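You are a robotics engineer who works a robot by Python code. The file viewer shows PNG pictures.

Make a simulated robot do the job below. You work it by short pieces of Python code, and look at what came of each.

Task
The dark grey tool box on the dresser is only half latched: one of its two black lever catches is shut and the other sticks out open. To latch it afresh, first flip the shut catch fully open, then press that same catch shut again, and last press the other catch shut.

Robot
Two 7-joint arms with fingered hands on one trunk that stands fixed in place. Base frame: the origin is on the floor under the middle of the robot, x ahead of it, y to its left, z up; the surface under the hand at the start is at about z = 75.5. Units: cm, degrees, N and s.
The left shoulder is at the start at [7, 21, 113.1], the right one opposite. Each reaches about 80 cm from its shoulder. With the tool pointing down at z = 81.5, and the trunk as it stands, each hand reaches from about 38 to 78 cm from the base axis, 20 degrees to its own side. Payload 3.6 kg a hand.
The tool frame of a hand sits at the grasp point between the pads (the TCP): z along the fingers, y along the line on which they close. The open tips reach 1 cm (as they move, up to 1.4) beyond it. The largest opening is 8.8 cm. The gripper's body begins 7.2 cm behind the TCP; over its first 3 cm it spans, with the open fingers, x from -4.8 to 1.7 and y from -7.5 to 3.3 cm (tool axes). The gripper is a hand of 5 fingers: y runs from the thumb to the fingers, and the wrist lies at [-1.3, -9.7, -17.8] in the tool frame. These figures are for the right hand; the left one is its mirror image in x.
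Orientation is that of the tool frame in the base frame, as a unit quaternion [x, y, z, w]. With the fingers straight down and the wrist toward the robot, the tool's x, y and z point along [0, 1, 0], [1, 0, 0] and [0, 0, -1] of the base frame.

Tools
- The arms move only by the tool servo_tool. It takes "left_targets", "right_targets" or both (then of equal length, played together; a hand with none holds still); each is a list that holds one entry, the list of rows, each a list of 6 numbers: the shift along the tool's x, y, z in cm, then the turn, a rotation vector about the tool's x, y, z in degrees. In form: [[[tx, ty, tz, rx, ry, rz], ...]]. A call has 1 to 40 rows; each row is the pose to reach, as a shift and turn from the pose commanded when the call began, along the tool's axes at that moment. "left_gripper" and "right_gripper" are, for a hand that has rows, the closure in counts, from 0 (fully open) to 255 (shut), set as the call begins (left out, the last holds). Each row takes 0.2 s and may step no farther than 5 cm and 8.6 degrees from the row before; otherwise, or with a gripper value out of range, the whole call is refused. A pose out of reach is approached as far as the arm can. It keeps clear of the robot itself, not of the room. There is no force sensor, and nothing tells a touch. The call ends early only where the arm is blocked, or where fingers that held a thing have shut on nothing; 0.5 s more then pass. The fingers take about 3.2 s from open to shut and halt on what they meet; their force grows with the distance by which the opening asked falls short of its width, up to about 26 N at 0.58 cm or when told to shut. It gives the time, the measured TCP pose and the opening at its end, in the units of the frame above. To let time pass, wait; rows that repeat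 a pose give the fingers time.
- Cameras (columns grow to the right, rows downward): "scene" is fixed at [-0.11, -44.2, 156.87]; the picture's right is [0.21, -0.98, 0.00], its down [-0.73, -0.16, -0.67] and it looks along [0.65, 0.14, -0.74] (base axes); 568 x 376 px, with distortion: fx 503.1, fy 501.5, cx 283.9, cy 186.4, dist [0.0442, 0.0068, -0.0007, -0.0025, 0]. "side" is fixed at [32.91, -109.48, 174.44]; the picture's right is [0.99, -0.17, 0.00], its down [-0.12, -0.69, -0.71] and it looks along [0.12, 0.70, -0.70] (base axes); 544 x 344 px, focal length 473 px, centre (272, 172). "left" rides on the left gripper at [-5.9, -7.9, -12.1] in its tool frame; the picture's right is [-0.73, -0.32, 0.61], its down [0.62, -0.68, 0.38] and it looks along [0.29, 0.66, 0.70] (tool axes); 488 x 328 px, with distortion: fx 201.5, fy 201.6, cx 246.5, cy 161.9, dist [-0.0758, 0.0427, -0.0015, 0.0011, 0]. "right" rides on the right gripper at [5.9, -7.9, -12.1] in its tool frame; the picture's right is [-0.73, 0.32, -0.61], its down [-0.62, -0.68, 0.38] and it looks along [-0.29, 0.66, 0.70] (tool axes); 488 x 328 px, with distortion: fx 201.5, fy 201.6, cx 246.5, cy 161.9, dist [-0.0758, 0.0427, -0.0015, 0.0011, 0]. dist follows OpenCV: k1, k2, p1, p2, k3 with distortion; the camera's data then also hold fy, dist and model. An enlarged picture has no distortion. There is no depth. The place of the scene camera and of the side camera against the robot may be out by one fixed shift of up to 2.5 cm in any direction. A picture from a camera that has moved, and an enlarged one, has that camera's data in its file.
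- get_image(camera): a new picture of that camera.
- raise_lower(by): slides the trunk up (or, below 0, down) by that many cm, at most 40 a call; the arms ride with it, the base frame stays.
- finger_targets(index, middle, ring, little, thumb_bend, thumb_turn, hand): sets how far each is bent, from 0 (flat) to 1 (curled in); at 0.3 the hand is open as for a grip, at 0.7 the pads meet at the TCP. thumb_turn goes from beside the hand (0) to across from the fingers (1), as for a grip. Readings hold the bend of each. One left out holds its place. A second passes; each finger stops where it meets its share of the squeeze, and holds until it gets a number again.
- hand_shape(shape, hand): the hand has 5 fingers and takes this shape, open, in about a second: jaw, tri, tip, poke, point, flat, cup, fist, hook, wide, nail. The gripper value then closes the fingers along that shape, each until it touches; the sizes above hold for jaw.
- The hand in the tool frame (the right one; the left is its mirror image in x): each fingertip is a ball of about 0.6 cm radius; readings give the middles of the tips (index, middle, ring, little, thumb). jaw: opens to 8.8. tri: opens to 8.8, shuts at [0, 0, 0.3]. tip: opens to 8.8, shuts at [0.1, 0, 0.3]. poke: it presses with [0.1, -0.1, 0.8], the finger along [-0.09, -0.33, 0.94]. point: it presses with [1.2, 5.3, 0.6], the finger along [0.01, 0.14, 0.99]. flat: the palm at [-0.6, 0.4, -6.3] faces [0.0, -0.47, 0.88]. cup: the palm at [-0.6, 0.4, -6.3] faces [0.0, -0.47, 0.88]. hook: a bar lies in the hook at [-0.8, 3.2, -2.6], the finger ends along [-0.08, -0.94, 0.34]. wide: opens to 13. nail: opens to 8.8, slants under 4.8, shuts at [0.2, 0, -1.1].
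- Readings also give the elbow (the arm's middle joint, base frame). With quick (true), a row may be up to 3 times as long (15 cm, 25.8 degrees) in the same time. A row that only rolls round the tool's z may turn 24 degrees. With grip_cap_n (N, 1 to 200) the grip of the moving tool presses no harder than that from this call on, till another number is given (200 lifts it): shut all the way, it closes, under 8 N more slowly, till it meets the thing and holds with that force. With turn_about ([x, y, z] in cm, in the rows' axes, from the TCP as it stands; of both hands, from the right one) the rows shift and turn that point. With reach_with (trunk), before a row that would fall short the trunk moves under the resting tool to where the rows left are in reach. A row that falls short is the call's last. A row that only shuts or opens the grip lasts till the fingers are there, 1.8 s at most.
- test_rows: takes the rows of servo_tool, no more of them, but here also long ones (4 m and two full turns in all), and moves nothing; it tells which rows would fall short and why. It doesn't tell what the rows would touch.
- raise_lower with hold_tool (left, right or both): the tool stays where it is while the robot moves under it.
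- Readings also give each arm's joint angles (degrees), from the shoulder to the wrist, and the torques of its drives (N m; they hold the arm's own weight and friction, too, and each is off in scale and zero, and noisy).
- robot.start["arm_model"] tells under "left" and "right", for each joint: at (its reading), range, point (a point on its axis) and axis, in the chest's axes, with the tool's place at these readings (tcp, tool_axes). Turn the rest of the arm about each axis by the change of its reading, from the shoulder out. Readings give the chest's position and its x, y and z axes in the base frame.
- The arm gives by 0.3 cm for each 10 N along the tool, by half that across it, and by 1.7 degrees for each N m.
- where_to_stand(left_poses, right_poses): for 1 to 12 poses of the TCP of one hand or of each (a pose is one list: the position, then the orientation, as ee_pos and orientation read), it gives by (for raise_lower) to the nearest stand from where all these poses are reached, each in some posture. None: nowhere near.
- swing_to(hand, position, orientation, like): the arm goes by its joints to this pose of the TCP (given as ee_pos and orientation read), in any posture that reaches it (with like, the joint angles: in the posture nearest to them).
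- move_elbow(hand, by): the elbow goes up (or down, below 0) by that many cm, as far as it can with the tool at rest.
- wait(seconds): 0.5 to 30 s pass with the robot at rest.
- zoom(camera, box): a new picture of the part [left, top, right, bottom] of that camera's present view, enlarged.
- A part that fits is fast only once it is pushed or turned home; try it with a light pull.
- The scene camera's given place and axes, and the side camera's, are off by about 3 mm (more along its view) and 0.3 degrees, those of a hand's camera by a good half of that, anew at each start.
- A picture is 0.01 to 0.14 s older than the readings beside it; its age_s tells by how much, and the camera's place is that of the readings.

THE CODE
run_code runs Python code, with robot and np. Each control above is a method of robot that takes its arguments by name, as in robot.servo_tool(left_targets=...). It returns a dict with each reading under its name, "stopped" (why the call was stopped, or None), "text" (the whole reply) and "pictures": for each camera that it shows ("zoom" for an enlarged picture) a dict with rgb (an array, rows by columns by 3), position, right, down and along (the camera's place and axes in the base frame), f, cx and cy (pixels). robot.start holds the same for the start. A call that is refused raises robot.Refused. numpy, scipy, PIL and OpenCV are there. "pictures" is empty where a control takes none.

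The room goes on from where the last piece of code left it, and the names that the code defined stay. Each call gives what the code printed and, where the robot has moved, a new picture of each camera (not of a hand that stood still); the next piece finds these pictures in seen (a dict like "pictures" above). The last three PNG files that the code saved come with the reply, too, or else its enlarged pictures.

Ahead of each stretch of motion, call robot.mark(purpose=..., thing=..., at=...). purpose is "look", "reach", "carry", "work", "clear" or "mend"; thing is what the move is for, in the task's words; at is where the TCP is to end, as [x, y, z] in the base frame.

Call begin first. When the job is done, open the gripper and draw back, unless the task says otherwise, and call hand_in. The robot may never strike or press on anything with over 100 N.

Request:
begin()

```text
The code runs in /workdir/runs/start0.
clock: 0.0
left_ee_pos: [51.41, -8.26, 111.45]
left_orientation: [0.707, 0.707, -0.001, -0.001]
left_finger_gap: 8.77
left_shape: jaw
left_bend: [0.3, 0.3, 0.3, 0.3, 0.3, 0.97]
left_fingertips: [[-0.48, 4.91, 0.16], [0.93, 5.09, 0.39], [2.28, 5.0, 0.04], [3.57, 4.81, -1.53], [0.04, -5.0, 0.1]]
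left_joint angles: [122.3, 5.9, -98.5, 87.6, 85.6, -80.8, 82.4]
left_joint torques: [12.48, 2.67, 4.59, -3.18, -0.5, 0.1, 0.0]
left_elbow: [33.45, 21.47, 129.07]
right_ee_pos: [35.89, -44.02, 104.88]
right_orientation: [0.707, 0.707, 0.0, -0.001]
right_finger_gap: 8.75
right_shape: jaw
right_bend: [0.3, 0.3, 0.3, 0.3, 0.3, 0.97]
right_fingertips: [[0.47, 4.92, 0.19], [-0.96, 4.98, 0.24], [-2.3, 4.97, 0.03], [-3.63, 4.8, -1.58], [0.0, -5.02, 0.06]]
right_joint angles: [41.5, 127.9, -42.6, 126.3, 108.7, -41.8, 11.3]
right_joint torques: [1.09, 8.41, 4.88, -2.69, -0.05, 0.51, -0.1]
right_elbow: [-3.18, -46.35, 127.42]
trunk travel left (down, up): [-66.7, 27.3]
chest position: [0.19, -0.11, 113.11]
chest axes: [[1.0, -0.0004, -0.0018], [0.0004, 1.0, 0.0017], [0.0018, -0.0017, 1.0]]
at 0 s; pictures: scene, right, left, side
```

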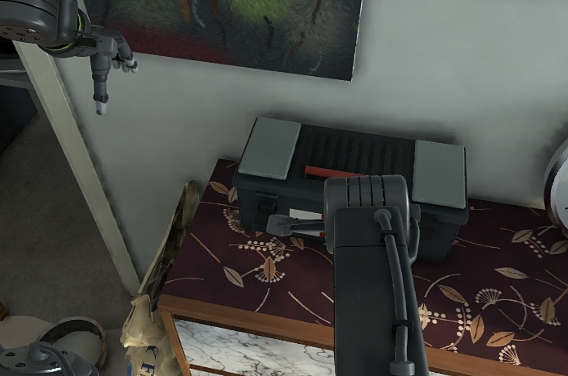

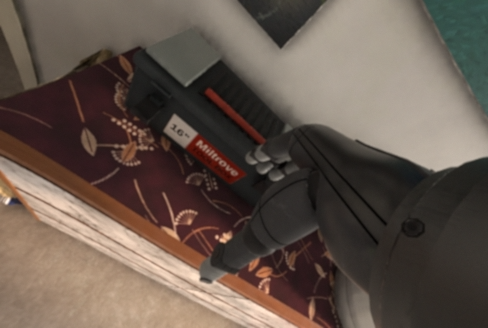

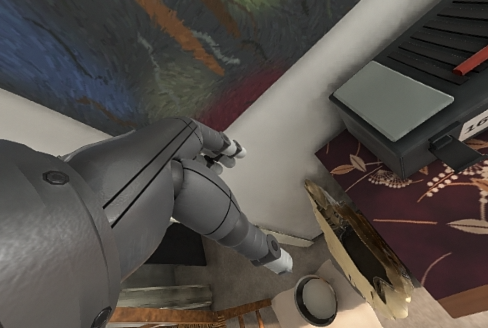

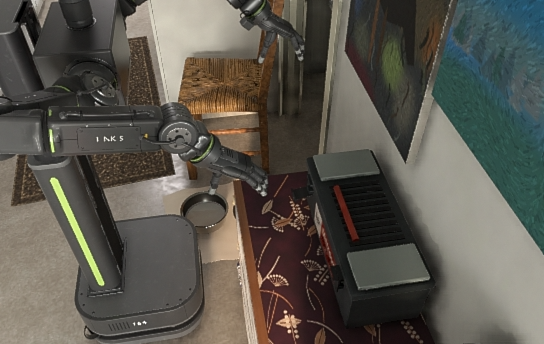

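```python
from PIL import Image
import json
print(robot.start.keys())
for k,v in robot.start['pictures'].items():
    print(k,{a:b for a,b in v.items() if a!='rgb'})
print(robot.start['arm_model'])
Z={}
Z['s1']=robot.zoom(camera='scene',box=[220,160,330,240])['pictures']['zoom']
Z['d1']=robot.zoom(camera='side',box=[270,140,450,340])['pictures']['zoom']
Z['l1']=robot.zoom(camera='left',box=[390,100,488,190])['pictures']['zoom']
for k in Z:
    print(k,Z[k]['rgb'].shape,{a:b for a,b in Z[k].items() if a!='rgb'})
```

```text
dict_keys(['stopped', 'text', 'clock', 'left_ee_pos', 'left_orientation', 'left_finger_gap', 'left_shape', 'left_bend', 'left_fingertips', 'left_joint angles', 'left_joint torques', 'left_elbow', 'right_ee_pos', 'right_orientation', 'right_finger_gap', 'right_shape', 'right_bend', 'right_fingertips', 'right_joint angles', 'right_joint torques', 'right_elbow', 'trunk travel left (down, up)', 'chest position', 'chest axes', 'pictures', 'arm_model'])
scene {'position': array([-1.1000e-01, -4.4200e+01,  1.5687e+02]), 'right': array([ 0.2106, -0.9776,  0.    ]), 'down': array([-0.7272, -0.1566, -0.6683]), 'along': array([ 0.6533,  0.1407, -0.7439]), 'f': 503.1, 'cx': 283.9, 'cy': 186.4, 'fy': 501.5, 'dist': array([ 0.0442,  0.0068, -0.0007, -0.0025,  0.    ]), 'model': 'radial', 'age_s': 0.057}
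right {'position': array([ 27.98, -38.23, 116.96]), 'right': array([ 0.3246, -0.7268,  0.6053]), 'down': array([-0.6813, -0.6236, -0.3835]), 'along': array([ 0.6562, -0.2879, -0.6975]), 'f': 201.5, 'cx': 246.5, 'cy': 161.9, 'fy': 201.6, 'dist': array([-0.0758,  0.0427, -0.0015,  0.0011,  0.    ]), 'model': 'radial', 'age_s': 0.021}
left {'position': array([ 43.57, -14.11, 123.5 ]), 'right': array([-0.3243, -0.7259, -0.6067]), 'down': array([-0.6818,  0.6239, -0.382 ]), 'along': array([ 0.6558,  0.2898, -0.6972]), 'f': 201.5, 'cx': 246.5, 'cy': 161.9, 'fy': 201.6, 'dist': array([-0.0758,  0.0427, -0.0015,  0.0011,  0.    ]), 'model': 'radial', 'age_s': 0.037}
side {'position': array([  32.91, -109.48,  174.44]), 'right': array([ 0.9858, -0.168 ,  0.    ]), 'down': array([-0.1182, -0.6932, -0.711 ]), 'along': array([ 0.1195,  0.7009, -0.7032]), 'f': 472.6, 'cx': 272.0, 'cy': 172.0, 'age_s': 0.036}
{'left': {'at': [122.27, 5.86, -98.48, 87.58, 85.58, -80.82, 82.42], 'range': [[-66.0, 170.0], [-23.0, 147.0], [-147.0, 147.0], [2.0, 144.0], [-164.0, 164.0], [-81.0, 81.0], [-172.0, 172.0]], 'point': [[6.79, 14.43, 0.0], [6.79, 21.22, -0.01], [14.52, 22.17, 4.89], [33.04, 21.52, 16.12], [37.33, 12.82, 17.25], [41.28, -6.56, 16.34], [44.6, -6.57, 11.95]], 'axis': [[0.0, -1.0, 0.0017], [-0.5354, 0.0015, 0.8446], [-0.8402, -0.1031, -0.5324], [0.5168, 0.1452, -0.8437], [-0.1996, 0.9788, 0.0462], [-0.7902, -0.1329, -0.5983], [-0.6039, 0.0022, 0.7971]], 'slides': [False, False, False, False, False, False, False], 'tcp': [51.01, -7.87, -1.42], 'tool_axes': [[0.0005, 1.0, -0.0024], [1.0, -0.0005, 0.0026], [0.0026, -0.0024, -1.0]]}, 'right': {'at': [41.49, 127.95, -42.58, 126.28, 108.74, -41.79, 11.28], 'range': [[-66.0, 170.0], [-23.0, 147.0], [-147.0, 147.0], [2.0, 144.0], [-164.0, 164.0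], [-81.0, 81.0], [-172.0, 172.0]], 'point': [[6.79, -14.04, 0.05], [6.79, -20.83, 0.06], [3.04, -28.08, 4.31], [-3.1, -46.21, 14.48], [6.55, -47.56, 13.85], [25.78, -44.96, 9.89], [29.1, -44.97, 5.5]], 'axis': [[0.0, -1.0, 0.0017], [-0.7479, -0.0011, -0.6638], [-0.4082, -0.7878, 0.4613], [0.1206, 0.4543, 0.8826], [0.971, 0.1309, -0.2], [0.1567, -0.9804, 0.1192], [0.6036, -0.0004, -0.7973]], 'slides': [False, False, False, False, False, False, False], 'tcp': [35.51, -43.72, -7.87], 'tool_axes': [[-0.0008, 1.0, -0.0011], [1.0, 0.0008, 0.0023], [0.0023, -0.0011, -1.0]]}}
s1 (377, 568, 3) {'position': array([-1.1000e-01, -4.4200e+01,  1.5687e+02]), 'right': array([ 0.2106, -0.9776,  0.    ]), 'down': array([-0.7272, -0.1566, -0.6683]), 'along': array([ 0.6533,  0.1407, -0.7439]), 'f': 2361.7, 'cx': 325.4, 'cy': 124.2, 'age_s': 0.057}
d1 (344, 544, 3) {'position': array([  32.91, -109.48,  174.44]), 'right': array([ 0.9858, -0.168 ,  0.    ]), 'down': array([-0.1182, -0.6932, -0.711 ]), 'along': array([ 0.1195,  0.7009, -0.7032]), 'f': 812.8, 'cx': 120.6, 'cy': 55.0, 'age_s': 0.036}
l1 (327, 488, 3) {'position': array([ 43.57, -14.11, 123.5 ]), 'right': array([-0.3243, -0.7259, -0.6067]), 'down': array([-0.6818,  0.6239, -0.382 ]), 'along': array([ 0.6558,  0.2898, -0.6972]), 'f': 711.4, 'cx': -427.9, 'cy': 224.1, 'age_s': 0.037}
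at 0 s; pictures: 002_zoom.png, 003_zoom.png, 004_zoom.png
```

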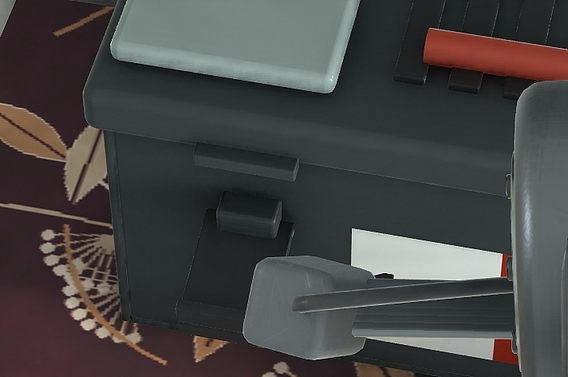

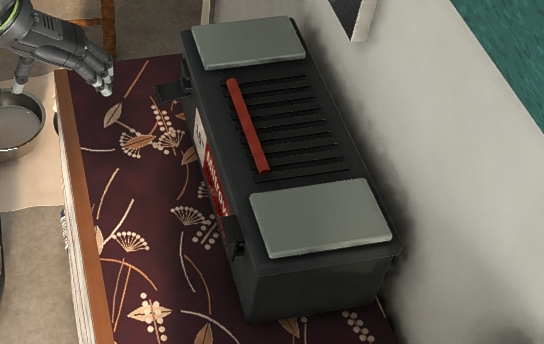

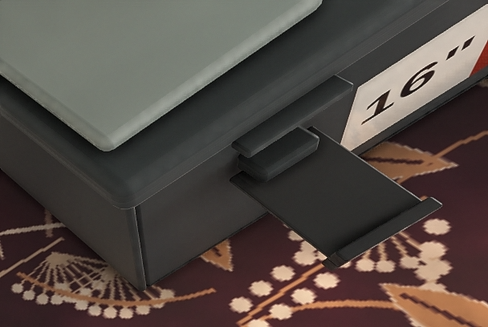

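```python
import cv2
def bright(rgb,g=0.55,s=2):
    a=(255*(rgb/255.0)**g).astype(np.uint8)
    return cv2.resize(a,None,fx=s,fy=s,interpolation=cv2.INTER_CUBIC)
def zz(name,cam,box,g=0.55,s=2):
    Z[name]=robot.zoom(camera=cam,box=box)['pictures']['zoom']
    Image.fromarray(bright(Z[name]['rgb'],g,s)).save(name+'.png')
    return Z[name]
zz('d2','side',[280,175,340,215])
zz('d3','side',[310,255,370,295])
zz('s2','scene',[380,180,470,260])
```

```text
at 0 s; pictures: d2.png, d3.png, s2.png
```

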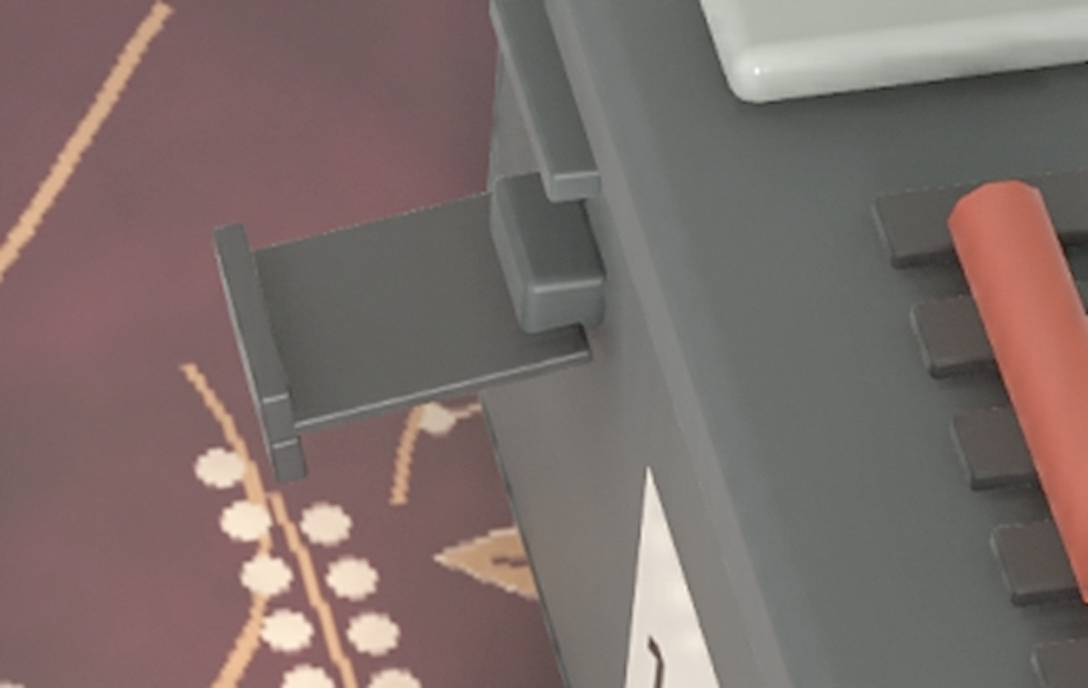

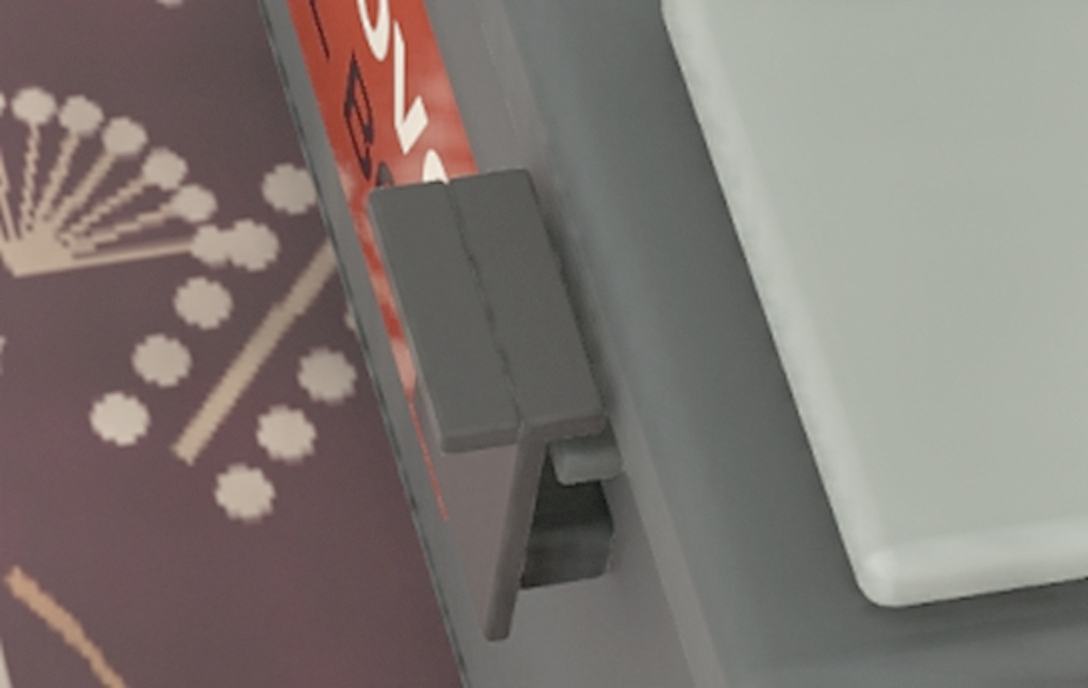

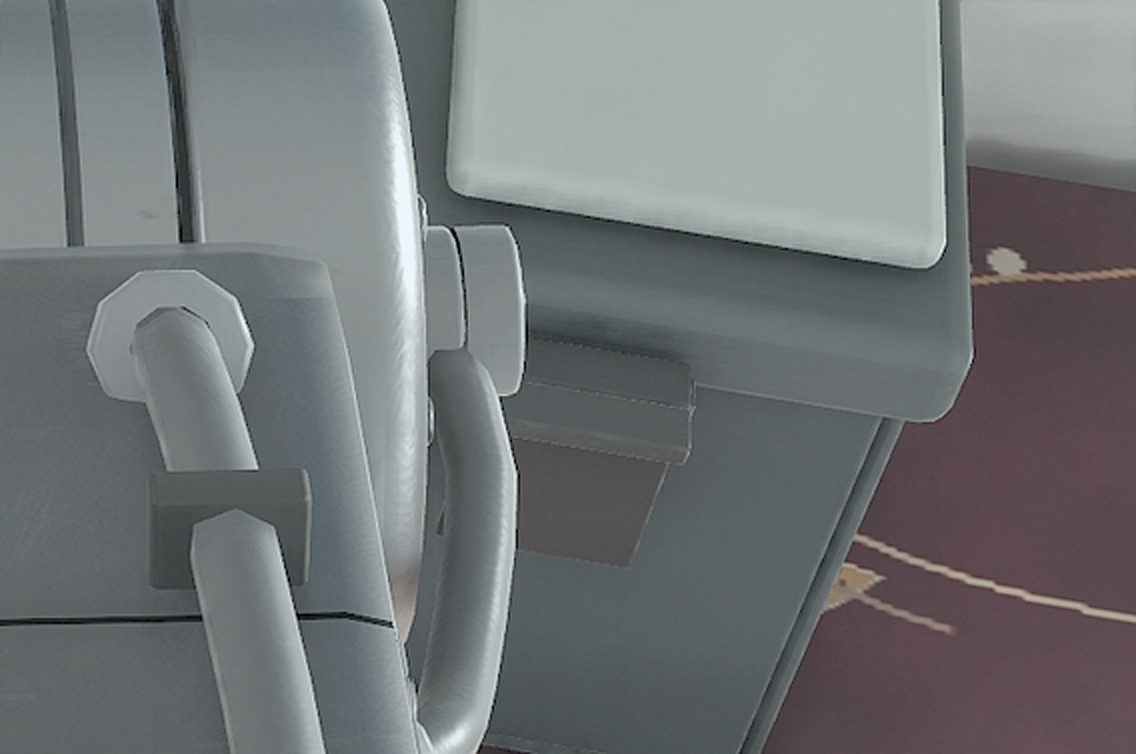

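```python
zz('r1','right',[110,20,260,130])
zz('l2','left',[320,40,488,190])
zz('s3','scene',[220,105,360,240])
```

```text
at 0 s; pictures: r1.png, l2.png, s3.png
```

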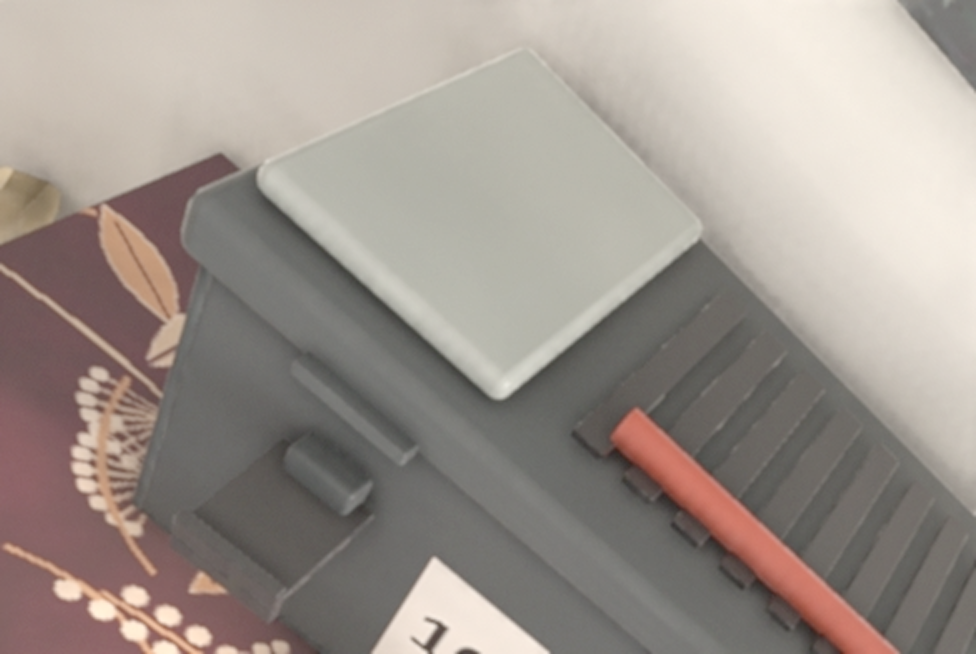

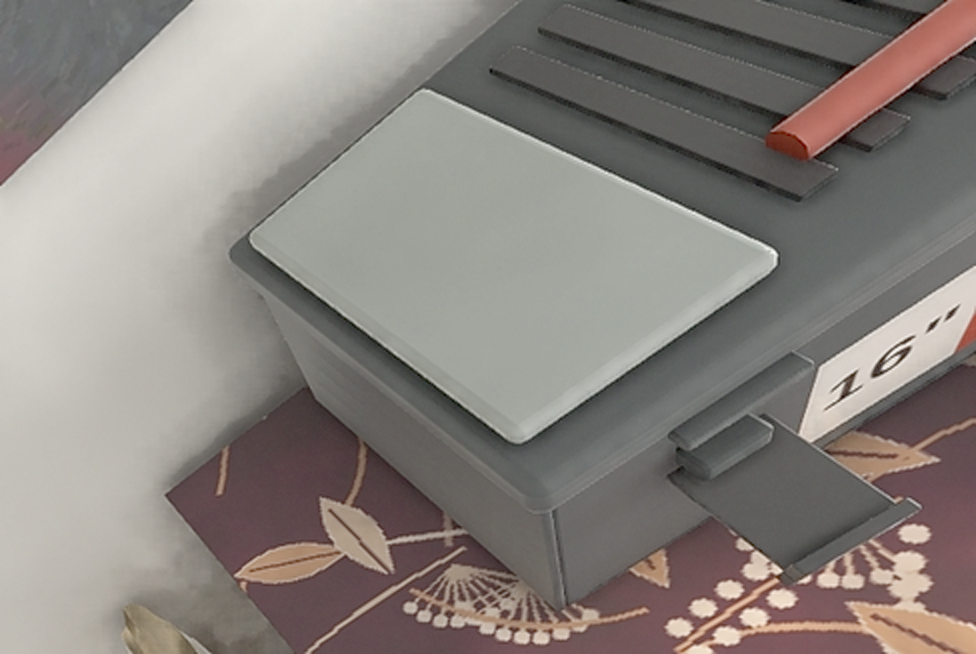

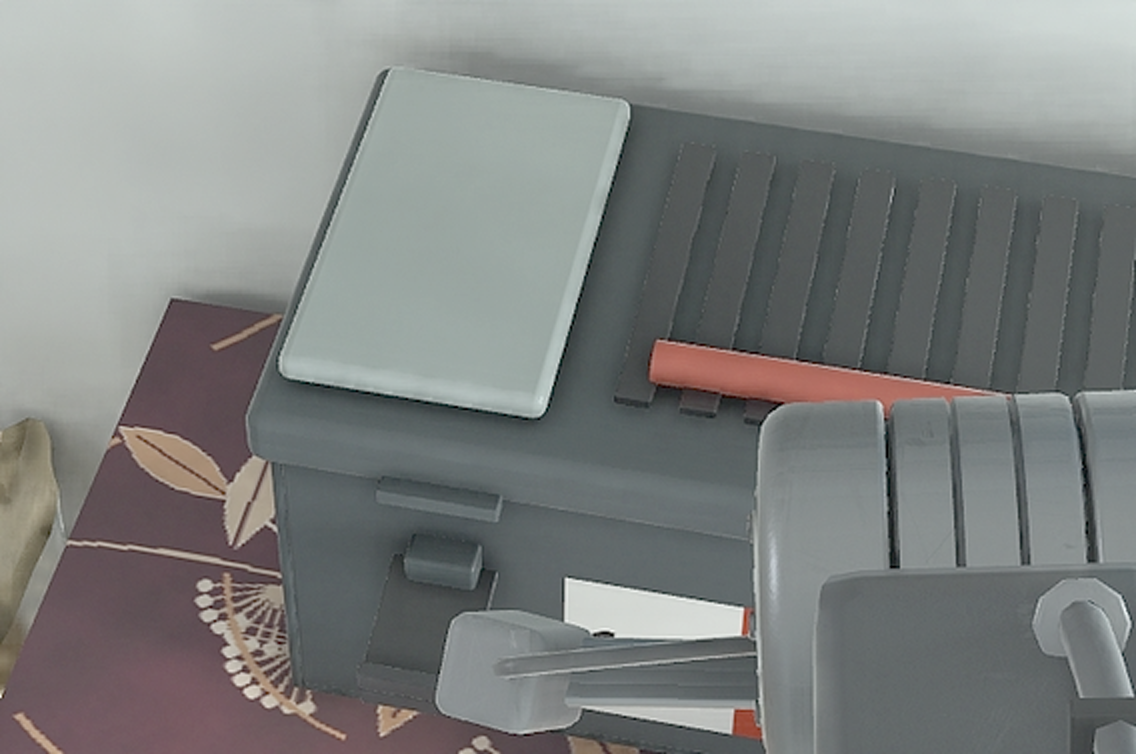

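```python
zz('d4','side',[280,140,400,220])
zz('r2','right',[150,100,290,210])
zz('d5','side',[310,230,450,330])
```

```text
at 0 s; pictures: d4.png, r2.png, d5.png
```

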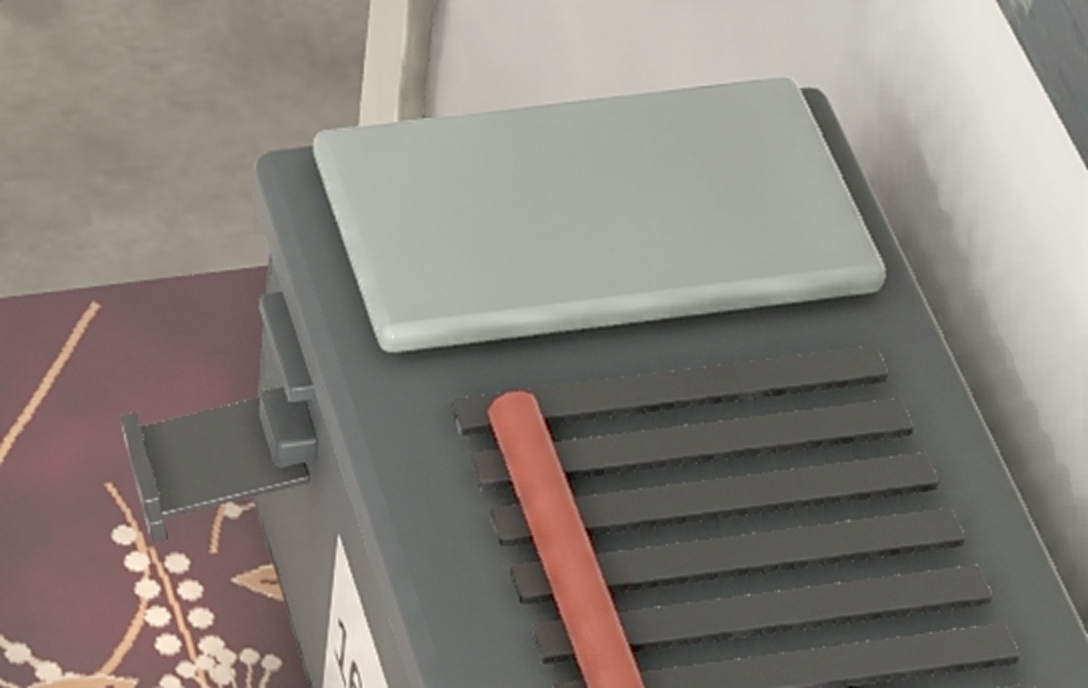

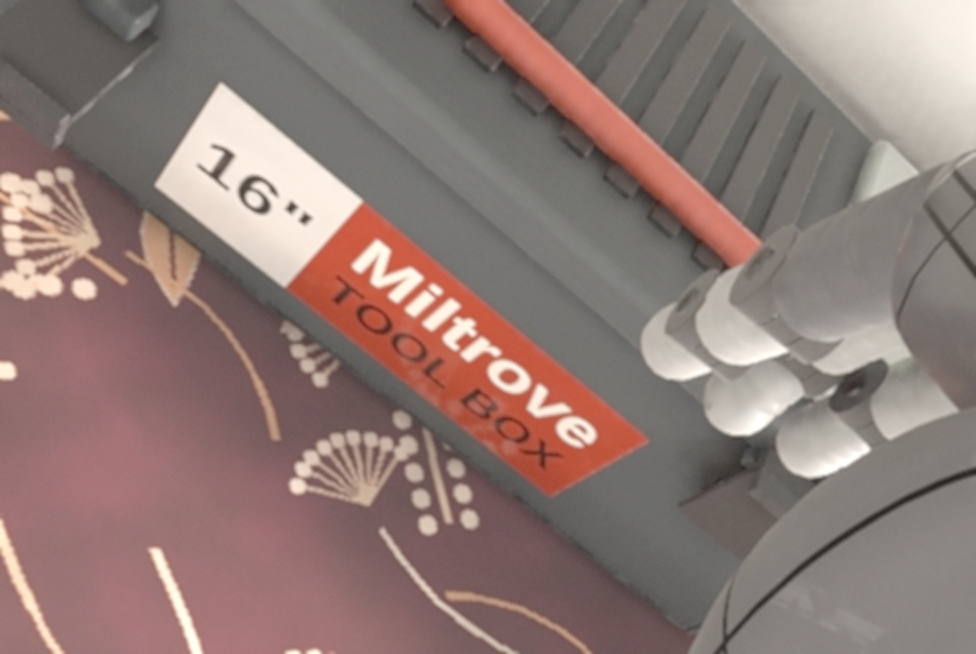

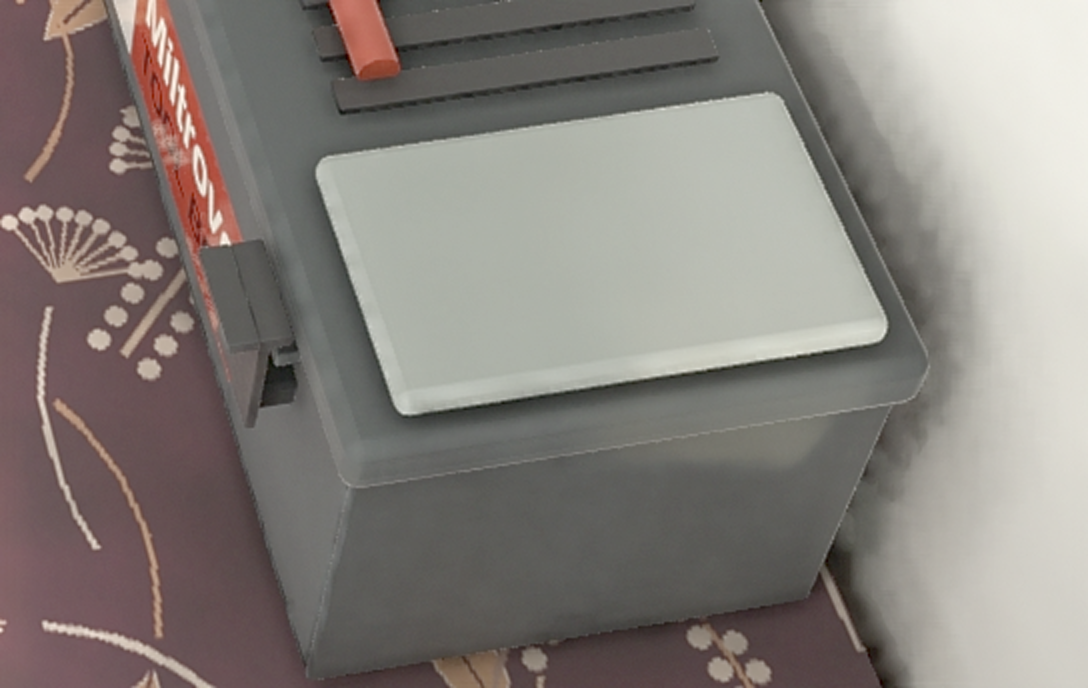

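```python
from scipy.optimize import least_squares
def ray(p,uv,s=2):
    u=(uv[0]+0.5)/s-0.5; v=(uv[1]+0.5)/s-0.5
    d=p['along']+p['right']*(u-p['cx'])/p['f']+p['down']*(v-p['cy'])/p.get('fy',p['f'])
    return np.array(p['position'],float),d/np.linalg.norm(d)
def proj(p,X,s=2,sh=np.zeros(3)):
    d=np.array(X,float)-(p['position']+sh)
    z=d@p['along']
    u=p['cx']+p['f']*(d@p['right'])/z; v=p['cy']+p.get('fy',p['f'])*(d@p['down'])/z
    return np.array([(u+0.5)*s-0.5,(v+0.5)*s-0.5]).T
SH={'s':np.zeros(3),'d':np.zeros(3),'l':np.zeros(3),'r':np.zeros(3)}
def tri(obs,SH=SH):
    A=np.zeros((3,3));b=np.zeros(3);R=[]
    for k,uv in obs.items():
        o,d=ray(Z[k],uv);o=o+SH[k[0]]
        M=np.eye(3)-np.outer(d,d);A+=M;b+=M@o;R.append((o,M))
    X=np.linalg.solve(A,b)
    return X,[M@(X-o) for o,M in R]
pts={
'A':{'r1':(435,556),'s3':(565,577),'d2':(649,466)},
'B':{'r1':(221,153),'l2':(165,494),'s3':(171,298)},
'C':{'r1':(573,432),'l2':(800,195),'s3':(615,398),'d4':(453,403)},
'D':{'r1':(503,388),'l2':(773,258),'s3':(540,405),'d4':(393,337)},
'D2':{'r1':(264,172),'l2':(517,433),'s3':(285,365),'d4':(320,138)},
'D3':{'r1':(525,53),'l2':(254,238),'s3':(392,73),'d4':(790,84)},
'D4':{'r1':(697,229),'l2':(425,94),'s3':(625,106),'d4':(878,274)},
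'E':{'r1':(402,457),'s3':(498,508),'d2':(553,180),'l2':(812,364)},
'G':{'r1':(137,507),'l2':(560,608),'s3':(297,686)},
'H':{'r1':(154,573),'s3':(345,738)},
}
for k,o in pts.items():
    X,r=tri(o);print(k,X.round(2),[round(np.linalg.norm(x),2) for x in r])
    h={a:b for a,b in o.items() if a[0] in 'lr'}; f={a:b for a,b in o.items() if a[0] in 'sd'}
    if len(h)>1: X,r=tri(h);print('   hand',X.round(2),[round(np.linalg.norm(x),2) for x in r])
    if len(f)>1: X,r=tri(f);print('   fixed',X.round(2),[round(np.linalg.norm(x),2) for x in r])
def res(p):
    S={'s':p[:3],'d':p[3:6],'l':np.zeros(3),'r':np.zeros(3)}
    out=[]
    for k,o in pts.items(): out+=list(np.concatenate(tri(o,S)[1]))
    out+=list(0.1*(p[:3]-p[3:]))
    return out
sol=least_squares(res,np.zeros(6));print(sol.x,np.abs(sol.fun).max())
SH['s']=sol.x[:3];SH['d']=sol.x[3:]
for k,o in pts.items():
    X,r=tri(o);print(k,X.round(2),[round(np.linalg.norm(x),2) for x in r])
```

```text
A [ 57.18 -32.83  84.54] [np.float64(1.11), np.float64(0.83), np.float64(0.32)]
   fixed [ 57.36 -32.94  85.34] [np.float64(0.21), np.float64(0.21)]
B [ 74.86 -13.02  75.72] [np.float64(0.98), np.float64(0.26), np.float64(1.18)]
   hand [ 74.96 -12.99  74.69] [np.float64(0.35), np.float64(0.35)]
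C [ 59.51 -34.03  90.95] [np.float64(1.04), np.float64(0.42), np.float64(0.9), np.float64(0.5)]
   hand [ 59.15 -34.3   90.25] [np.float64(0.31), np.float64(0.31)]
   fixed [ 59.98 -33.97  91.5 ] [np.float64(0.19), np.float64(0.19)]
D [ 58.2  -31.79  91.49] [np.float64(1.04), np.float64(0.52), np.float64(0.9), np.float64(0.61)]
   hand [ 57.76 -32.04  90.77] [np.float64(0.25), np.float64(0.25)]
   fixed [ 58.71 -31.77  92.09] [np.float64(0.13), np.float64(0.13)]
D2 [ 58.15 -23.4   91.56] [np.float64(1.05), np.float64(0.42), np.float64(0.88), np.float64(0.54)]
   hand [ 57.8  -23.55  90.78] [np.float64(0.3), np.float64(0.3)]
   fixed [ 58.53 -23.49  92.28] [np.float64(0.13), np.float64(0.13)]
D3 [ 72.95 -23.33  91.37] [np.float64(0.91), np.float64(0.57), np.float64(0.9), np.float64(0.51)]
   hand [ 72.5  -23.54  90.83] [np.float64(0.26), np.float64(0.26)]
   fixed [ 73.18 -23.34  92.15] [np.float64(0.17), np.float64(0.17)]
D4 [ 72.81 -31.77  91.47] [np.float64(0.98), np.float64(0.56), np.float64(0.92), np.float64(0.54)]
   hand [ 72.4  -32.01  90.87] [np.float64(0.28), np.float64(0.28)]
   fixed [ 73.08 -31.74  92.24] [np.float64(0.16), np.float64(0.16)]
E [ 55.64 -30.92  88.99] [np.float64(1.13), np.float64(1.04), np.float64(0.47), np.float64(0.41)]
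   hand [ 55.26 -31.13  88.11] [np.float64(0.3), np.float64(0.3)]
   fixed [ 56.12 -31.01  89.69] [np.float64(0.25), np.float64(0.25)]
G [ 56.63 -23.32  76.27] [np.float64(1.02), np.float64(0.09), np.float64(1.05)]
   hand [ 56.76 -23.36  74.74] [np.float64(0.28), np.float64(0.28)]
H [ 48.4  -28.17  85.96] [np.float64(0.9), np.float64(0.9)]
[-1.77941197 -0.52761681 -0.63657721 -0.95125037 -0.83022813 -0.57895835] 0.2530659108896668
A [ 56.51 -33.13  83.75] [np.float64(0.09), np.float64(0.09), np.float64(0.01)]
B [ 74.92 -12.97  74.77] [np.float64(0.35), np.float64(0.36), np.float64(0.08)]
C [ 59.13 -34.3   90.2 ] [np.float64(0.28), np.float64(0.36), np.float64(0.07), np.float64(0.03)]
D [ 57.82 -32.05  90.72] [np.float64(0.26), np.float64(0.24), np.float64(0.06), np.float64(0.08)]
D2 [ 57.76 -23.57  90.79] [np.float64(0.29), np.float64(0.31), np.float64(0.09), np.float64(0.04)]
D3 [ 72.48 -23.54  90.81] [np.float64(0.23), np.float64(0.28), np.float64(0.04), np.float64(0.03)]
D4 [ 72.38 -32.01  90.87] [np.float64(0.28), np.float64(0.29), np.float64(0.02), np.float64(0.01)]
E [ 55.28 -31.16  88.12] [np.float64(0.34), np.float64(0.11), np.float64(0.05), np.float64(0.26)]
G [ 56.73 -23.34  74.79] [np.float64(0.27), np.float64(0.3), np.float64(0.06)]
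H [ 52.96 -26.23  77.44] [np.float64(0.04), np.float64(0.04)]
at 0 s; pictures: none, as the robot has not moved
```

```python
from scipy.spatial.transform import Rotation as Rot
st=robot.start
def tipsW(r,h):
    R=Rot.from_quat(r[h+'_orientation']);return R.apply(np.array(r[h+'_fingertips']))+np.array(r[h+'_ee_pos'])
def overlay(name,P,sh,g=0.7,col=(255,0,0)):
    im=bright(Z[name]['rgb'],g,2).copy()
    for X in P:
        u,v=proj(Z[name],X,2,sh);cv2.circle(im,(int(round(u)),int(round(v))),3,col,-1)
    Image.fromarray(im).save(name+'.png')
zz('d6','side',[200,155,280,210]);overlay('d6',tipsW(st,'right'),SH['d'])
zz('d7','side',[245,20,320,72]);overlay('d7',tipsW(st,'left'),SH['d'])
zz('s4','scene',[75,45,165,120]);overlay('s4',tipsW(st,'left'),SH['s'])
for n,h in(('d6','right'),('d7','left'),('s4','left')): print(n,proj(Z[n],tipsW(st,h),2,SH[n[0]]).round(0).tolist(),Z[n]['f'])
```

```text
d6 [[792.0, 327.0], [809.0, 391.0], [821.0, 442.0], [822.0, 435.0], [184.0, 416.0]] 2955.7
d7 [[773.0, 487.0], [767.0, 459.0], [748.0, 406.0], [728.0, 300.0], [251.0, 516.0]] 3126.2
s4 [[684.0, 231.0], [605.0, 225.0], [514.0, 198.0], [403.0, 106.0], [356.0, 632.0]] 2529.8
at 0 s; pictures: d6.png, d7.png, s4.png
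```

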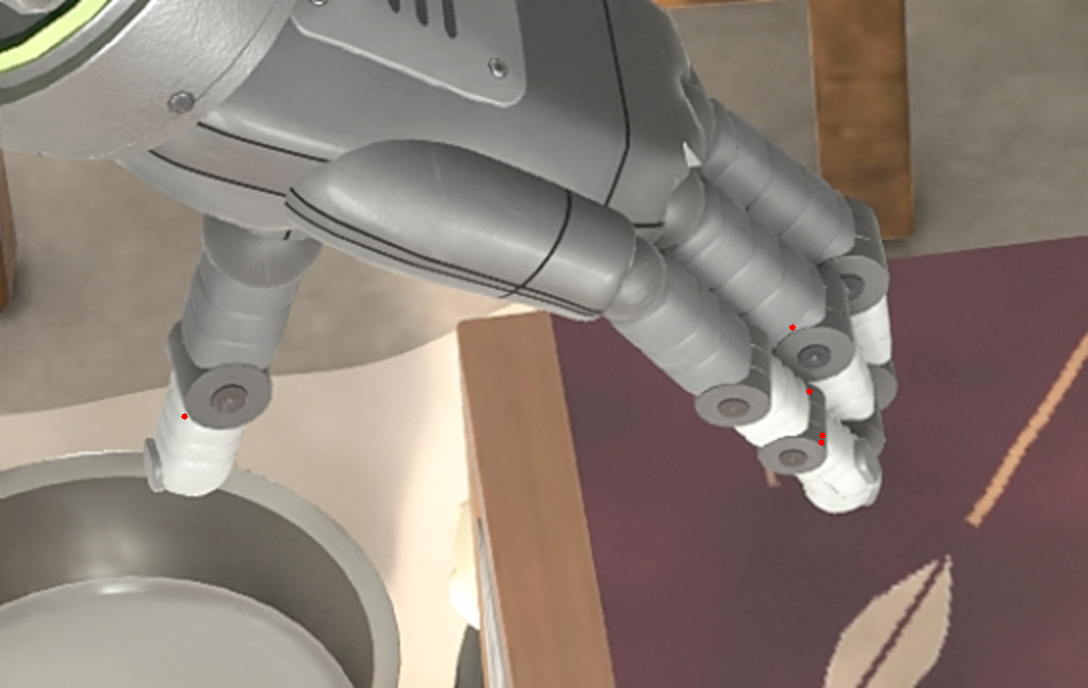

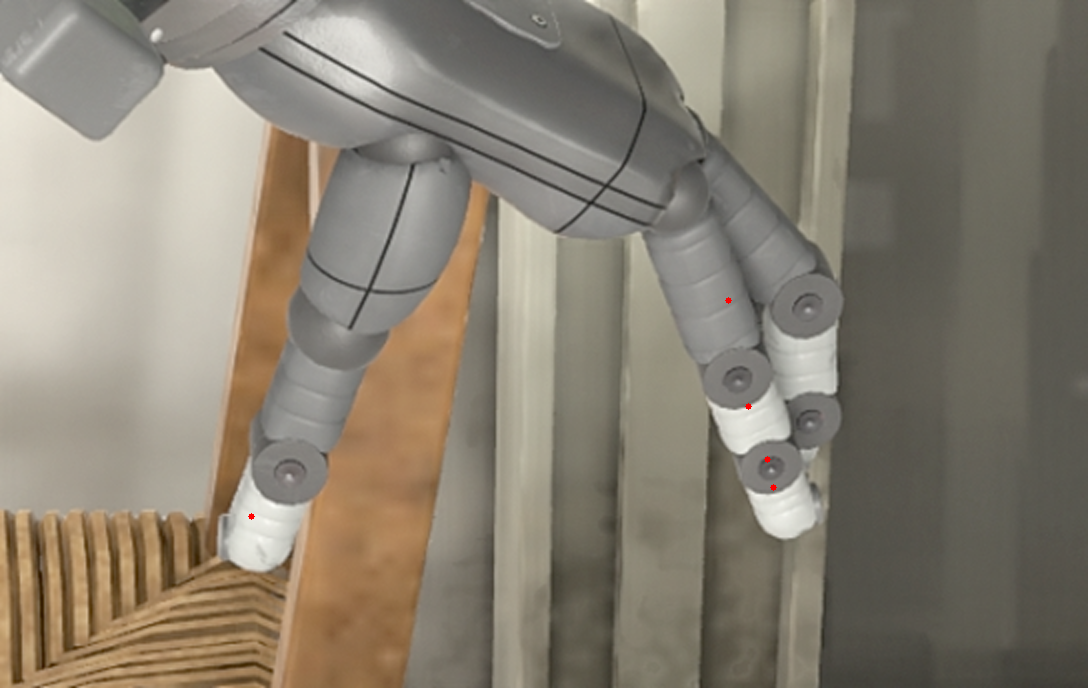

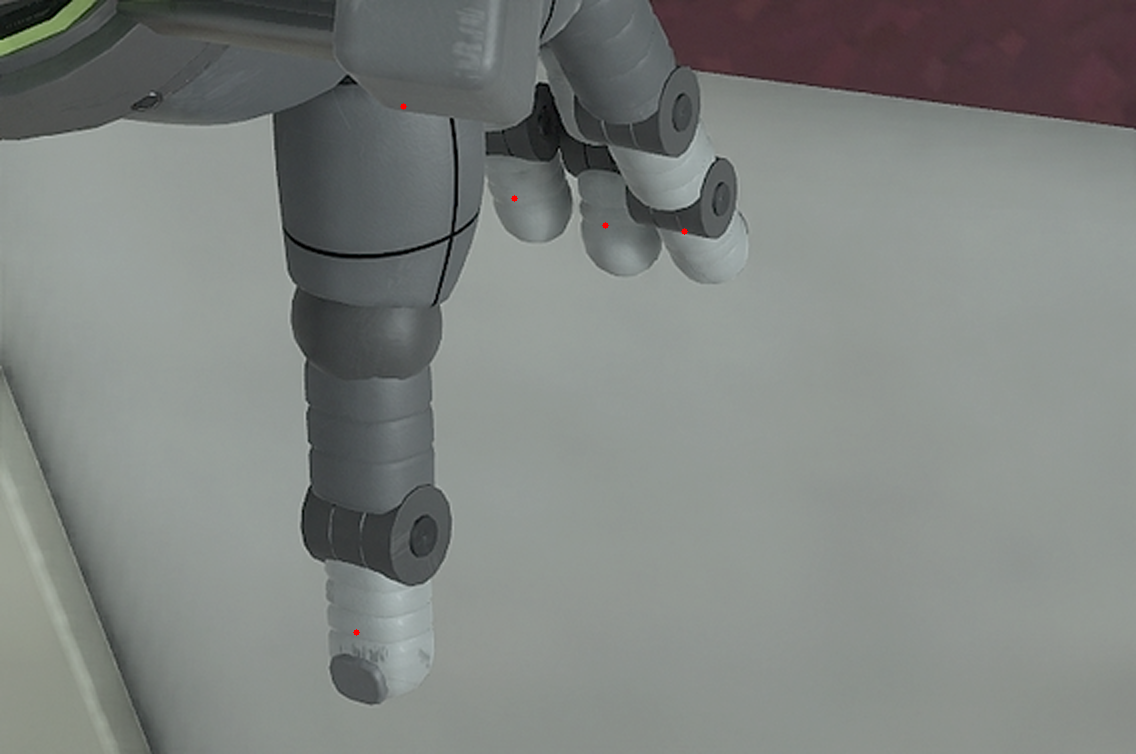

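```python
tr=tipsW(st,'right');tl=tipsW(st,'left')
known=[('d6',(192,459),tr[4]),('d6',(838,477),tr[3]),('d7',(261,541),tl[4]),('d7',(784,508),tl[0]),
('s4',(381,652),tl[4]),('s4',(709,245),tl[0]),('s4',(624,239),tl[1]),('s4',(535,206),tl[2])]
pts.pop('H',None)
CAL={k:np.zeros(6) for k in 'sdlr'};CAL['c']=np.zeros(3)
def camfix(k,CAL=CAL):
    p=dict(Z[k]);c=CAL[k[0]]
    A=np.array([p['right'],p['down'],p['along']]).T
    pos=p['position']+A@c[:3]+(CAL['c'] if k[0] in 'sd' else 0)
    A=A@Rot.from_rotvec(np.radians(c[3:])).as_matrix()
    p.update(position=pos,right=A[:,0],down=A[:,1],along=A[:,2]);return p
def tri(obs,CAL=CAL):
    A=np.zeros((3,3));b=np.zeros(3);R=[]
    for k,uv in obs.items():
        o,d=ray(camfix(k,CAL),uv)
        M=np.eye(3)-np.outer(d,d);A+=M;b+=M@o;R.append((o,M))
    X=np.linalg.solve(A,b)
    return X,[M@(X-o) for o,M in R]
def unpack(p): 
    C={k:p[6*i:6*i+6] for i,k in enumerate('sdlr')};C['c']=p[24:27];return C
def res(p):
    C=unpack(p);out=[]
    for k,o in pts.items(): out+=list(np.concatenate(tri(o,C)[1])/0.1)
    for k,uv,X in known:
        o,d=ray(camfix(k,C),uv);out+=list((np.eye(3)-np.outer(d,d))@(X-o)/0.1)
    for k in 'sd': out+=list(C[k]/np.array([.3,.3,.5,.3,.3,.3]))
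    for k in 'lr': out+=list(C[k]/np.array([.18,.18,.3,.2,.2,.2]))
    out+=list(C['c']/1.5)
    return out
def fit():
    sol=least_squares(res,np.zeros(27));CAL.update(unpack(sol.x))
    for k in CAL: print(k,CAL[k].round(2))
    print(np.abs(sol.fun).max())
    for k,o in pts.items():
        X,r=tri(o);print(k,X.round(2),[round(float(np.linalg.norm(x)),2) for x in r])
fit()
def onplane(k,uv,ax,val):
    o,d=ray(camfix(k),uv);return o+d*(val-o[ax])/d[ax]
for n,o in {
 'R lip outer top right':{'s2':(686,451),'d3':(441,438)},
 'R hook inner top right':{'s2':(692,364),'d3':(603,415)},
 'R plate bottom outer right':{'s2':(630,566),'d3':(486,640)},
 'L plate root right top':{'s3':(497,571),'d2':(586,351),'r1':(373,516),'l2':(768,416)},
 'L hook top left':{'s3':(358,665),'d2':(216,231),'l2':(790,577),'r1':(175,518)},
 'L hook top right':{'d2':(263,401),'l2':(920,507),'r1':(275,596)},
 'label br':{'r2':(552,496),'d3':(445,520)},
}.items():
    X,r=tri(o);print(n,X.round(2),[round(float(np.linalg.norm(x)),2) for x in r])
```

```text
s [-0.04  0.09 -0.22 -0.15  0.2  -0.05]
d [ 0.08  0.01  0.04 -0.06  0.06  0.09]
l [-0.04  0.2  -0.12 -0.17 -0.03  0.08]
r [ 0.1  -0.26 -0.14  0.22  0.04  0.1 ]
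c [-1.21  0.23 -0.55]
1.431756085656359
A [ 56.2  -32.93  84.58] [0.05, 0.03, 0.04]
B [ 74.34 -12.92  75.62] [0.03, 0.04, 0.02]
C [ 58.84 -33.97  90.76] [0.02, 0.07, 0.05, 0.02]
D [ 57.54 -31.74  91.28] [0.03, 0.05, 0.02, 0.09]
D2 [ 57.48 -23.36  91.36] [0.03, 0.06, 0.06, 0.05]
D3 [ 72.06 -23.34  91.35] [0.05, 0.04, 0.04, 0.02]
D4 [ 71.96 -31.72  91.4 ] [0.01, 0.04, 0.02, 0.02]
E [ 55.03 -30.87  88.71] [0.08, 0.13, 0.05, 0.02]
G [ 56.47 -23.13  75.51] [0.02, 0.02, 0.04]
R lip outer top right [ 53.49 -58.61  89.24] [0.03, 0.03]
R hook inner top right [ 55.47 -58.67  89.31] [0.02, 0.02]
R plate bottom outer right [ 54.5  -58.65  84.43] [0.01, 0.01]
L plate root right top [ 55.77 -30.68  84.69] [0.07, 0.01, 0.03, 0.07]
L hook top left [ 51.09 -27.03  84.34] [0.23, 0.18, 0.15, 0.12]
L hook top right [ 50.9  -30.66  84.5 ] [0.03, 0.03, 0.02]
label br [ 56.18 -52.91  77.62] [0.03, 0.03]
at 0 s; pictures: none, as the robot has not moved
```

```python
print('right, y=-58.63')
for n,uv in {'lip top':(441,438),'lip bot':(441,452),'seam top':(522,424),'hook top':(603,415),'hook bot':(601,432),'plate bot out':(486,640),'plate bot in':(507,637),'plate top out':(519,445),'plate top in':(547,440)}.items():
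    print(n,onplane('d3',uv,1,-58.63).round(2))
for n,uv in {'lip top far':(369,191),'hook top far':(527,169)}.items(): print(n,onplane('d3',uv,2,89.27).round(2))
print('left, y=-30.68')
for n,uv in {'hook top out':(263,401),'hook top in':(288,397),'seam':(273,445),'lip bot out':(277,481),'lip bot in':(304,475),'plate top at T':(296,428),'root top':(586,351),'root bot':(590,361),}.items():
    print(n,onplane('d2',uv,1,-30.68).round(2))
for n,uv in {'block top out':(527,287),'block top in':(603,278),'block bot out':(527,333),'block bot in':(598,322)}.items():
    print(n,onplane('d2',uv,1,-30.2).round(2))
for n,uv in {'keep top out':(553,180),'keep top in':(598,174),'keep bot out':(553,199),'keep bot in':(598,195)}.items():
    print(n,onplane('d2',uv,1,-30.87).round(2))
print(onplane('d2',(216,231),2,84.5))
for n,o in {'block top out right':{'d2':(527,287),'s3':(472,563),'r1':(351,493),'l2':(772,428)},
 'block bot out right':{'d2':(527,333),'s3':(470,589),'r1':(345,516)},
 'lid fr corner bottom':{'d5':(345,487),'s2':(935,420)},
 'pad fr':{'d5':(402,400),'s2':(932,255)},
 }.items():
    X,r=tri(o);print(n,X.round(2),[round(float(np.linalg.norm(x)),2) for x in r])
print(onplane('d5',(308,680),2,75.5),onplane('d5',(808,597),2,75.5))
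zz('l3','left',[420,125,488,180],g=0.5)
zz('r3','right',[128,80,180,125],g=0.5)
zz('d8','side',[180,100,544,344],g=0.7)
```

```text
right, y=-58.63
lip top [ 53.46 -58.63  89.24]
lip bot [ 53.49 -58.63  88.93]
seam top [ 54.46 -58.63  89.28]
hook top [ 55.48 -58.63  89.2 ]
hook bot [ 55.49 -58.63  88.83]
plate bot out [ 54.5  -58.63  84.38]
plate bot in [ 54.77 -58.63  84.37]
plate top out [ 54.47 -58.63  88.81]
plate top in [ 54.82 -58.63  88.83]
lip top far [ 53.5  -55.1   89.27]
hook top far [ 55.5  -55.12  89.27]
left, y=-30.68
hook top out [ 50.88 -30.68  84.5 ]
hook top in [ 51.25 -30.68  84.52]
seam [ 51.06 -30.68  83.49]
lip bot out [ 51.15 -30.68  82.67]
lip bot in [ 51.56 -30.68  82.72]
plate top at T [ 51.4  -30.68  83.8 ]
root top [ 55.76 -30.68  84.68]
root bot [ 55.84 -30.68  84.45]
block top out [ 54.92 -30.2   85.72]
block top in [ 56.07 -30.2   85.71]
block bot out [ 54.97 -30.2   84.71]
block bot in [ 56.05 -30.2   84.75]
keep top out [ 54.98 -30.87  88.7 ]
keep top in [ 55.65 -30.87  88.7 ]
keep bot out [ 55.   -30.87  88.29]
keep bot in [ 55.68 -30.87  88.26]
[ 50.873255   -27.17942636  84.5       ]
block top out right [ 55.05 -30.01  85.67] [0.15, 0.15, 0.04, 0.07]
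block bot out right [ 55.03 -30.06  84.58] [0.03, 0.1, 0.1]
lid fr corner bottom [ 55.88 -63.21  88.34] [0.05, 0.05]
pad fr [ 57.41 -62.4   91.18] [0.07, 0.07]
[ 56.29259899 -62.82207484  75.5       ] [ 73.2743562  -62.81018329  75.5       ]
at 0 s; pictures: l3.png, r3.png, d8.png
```

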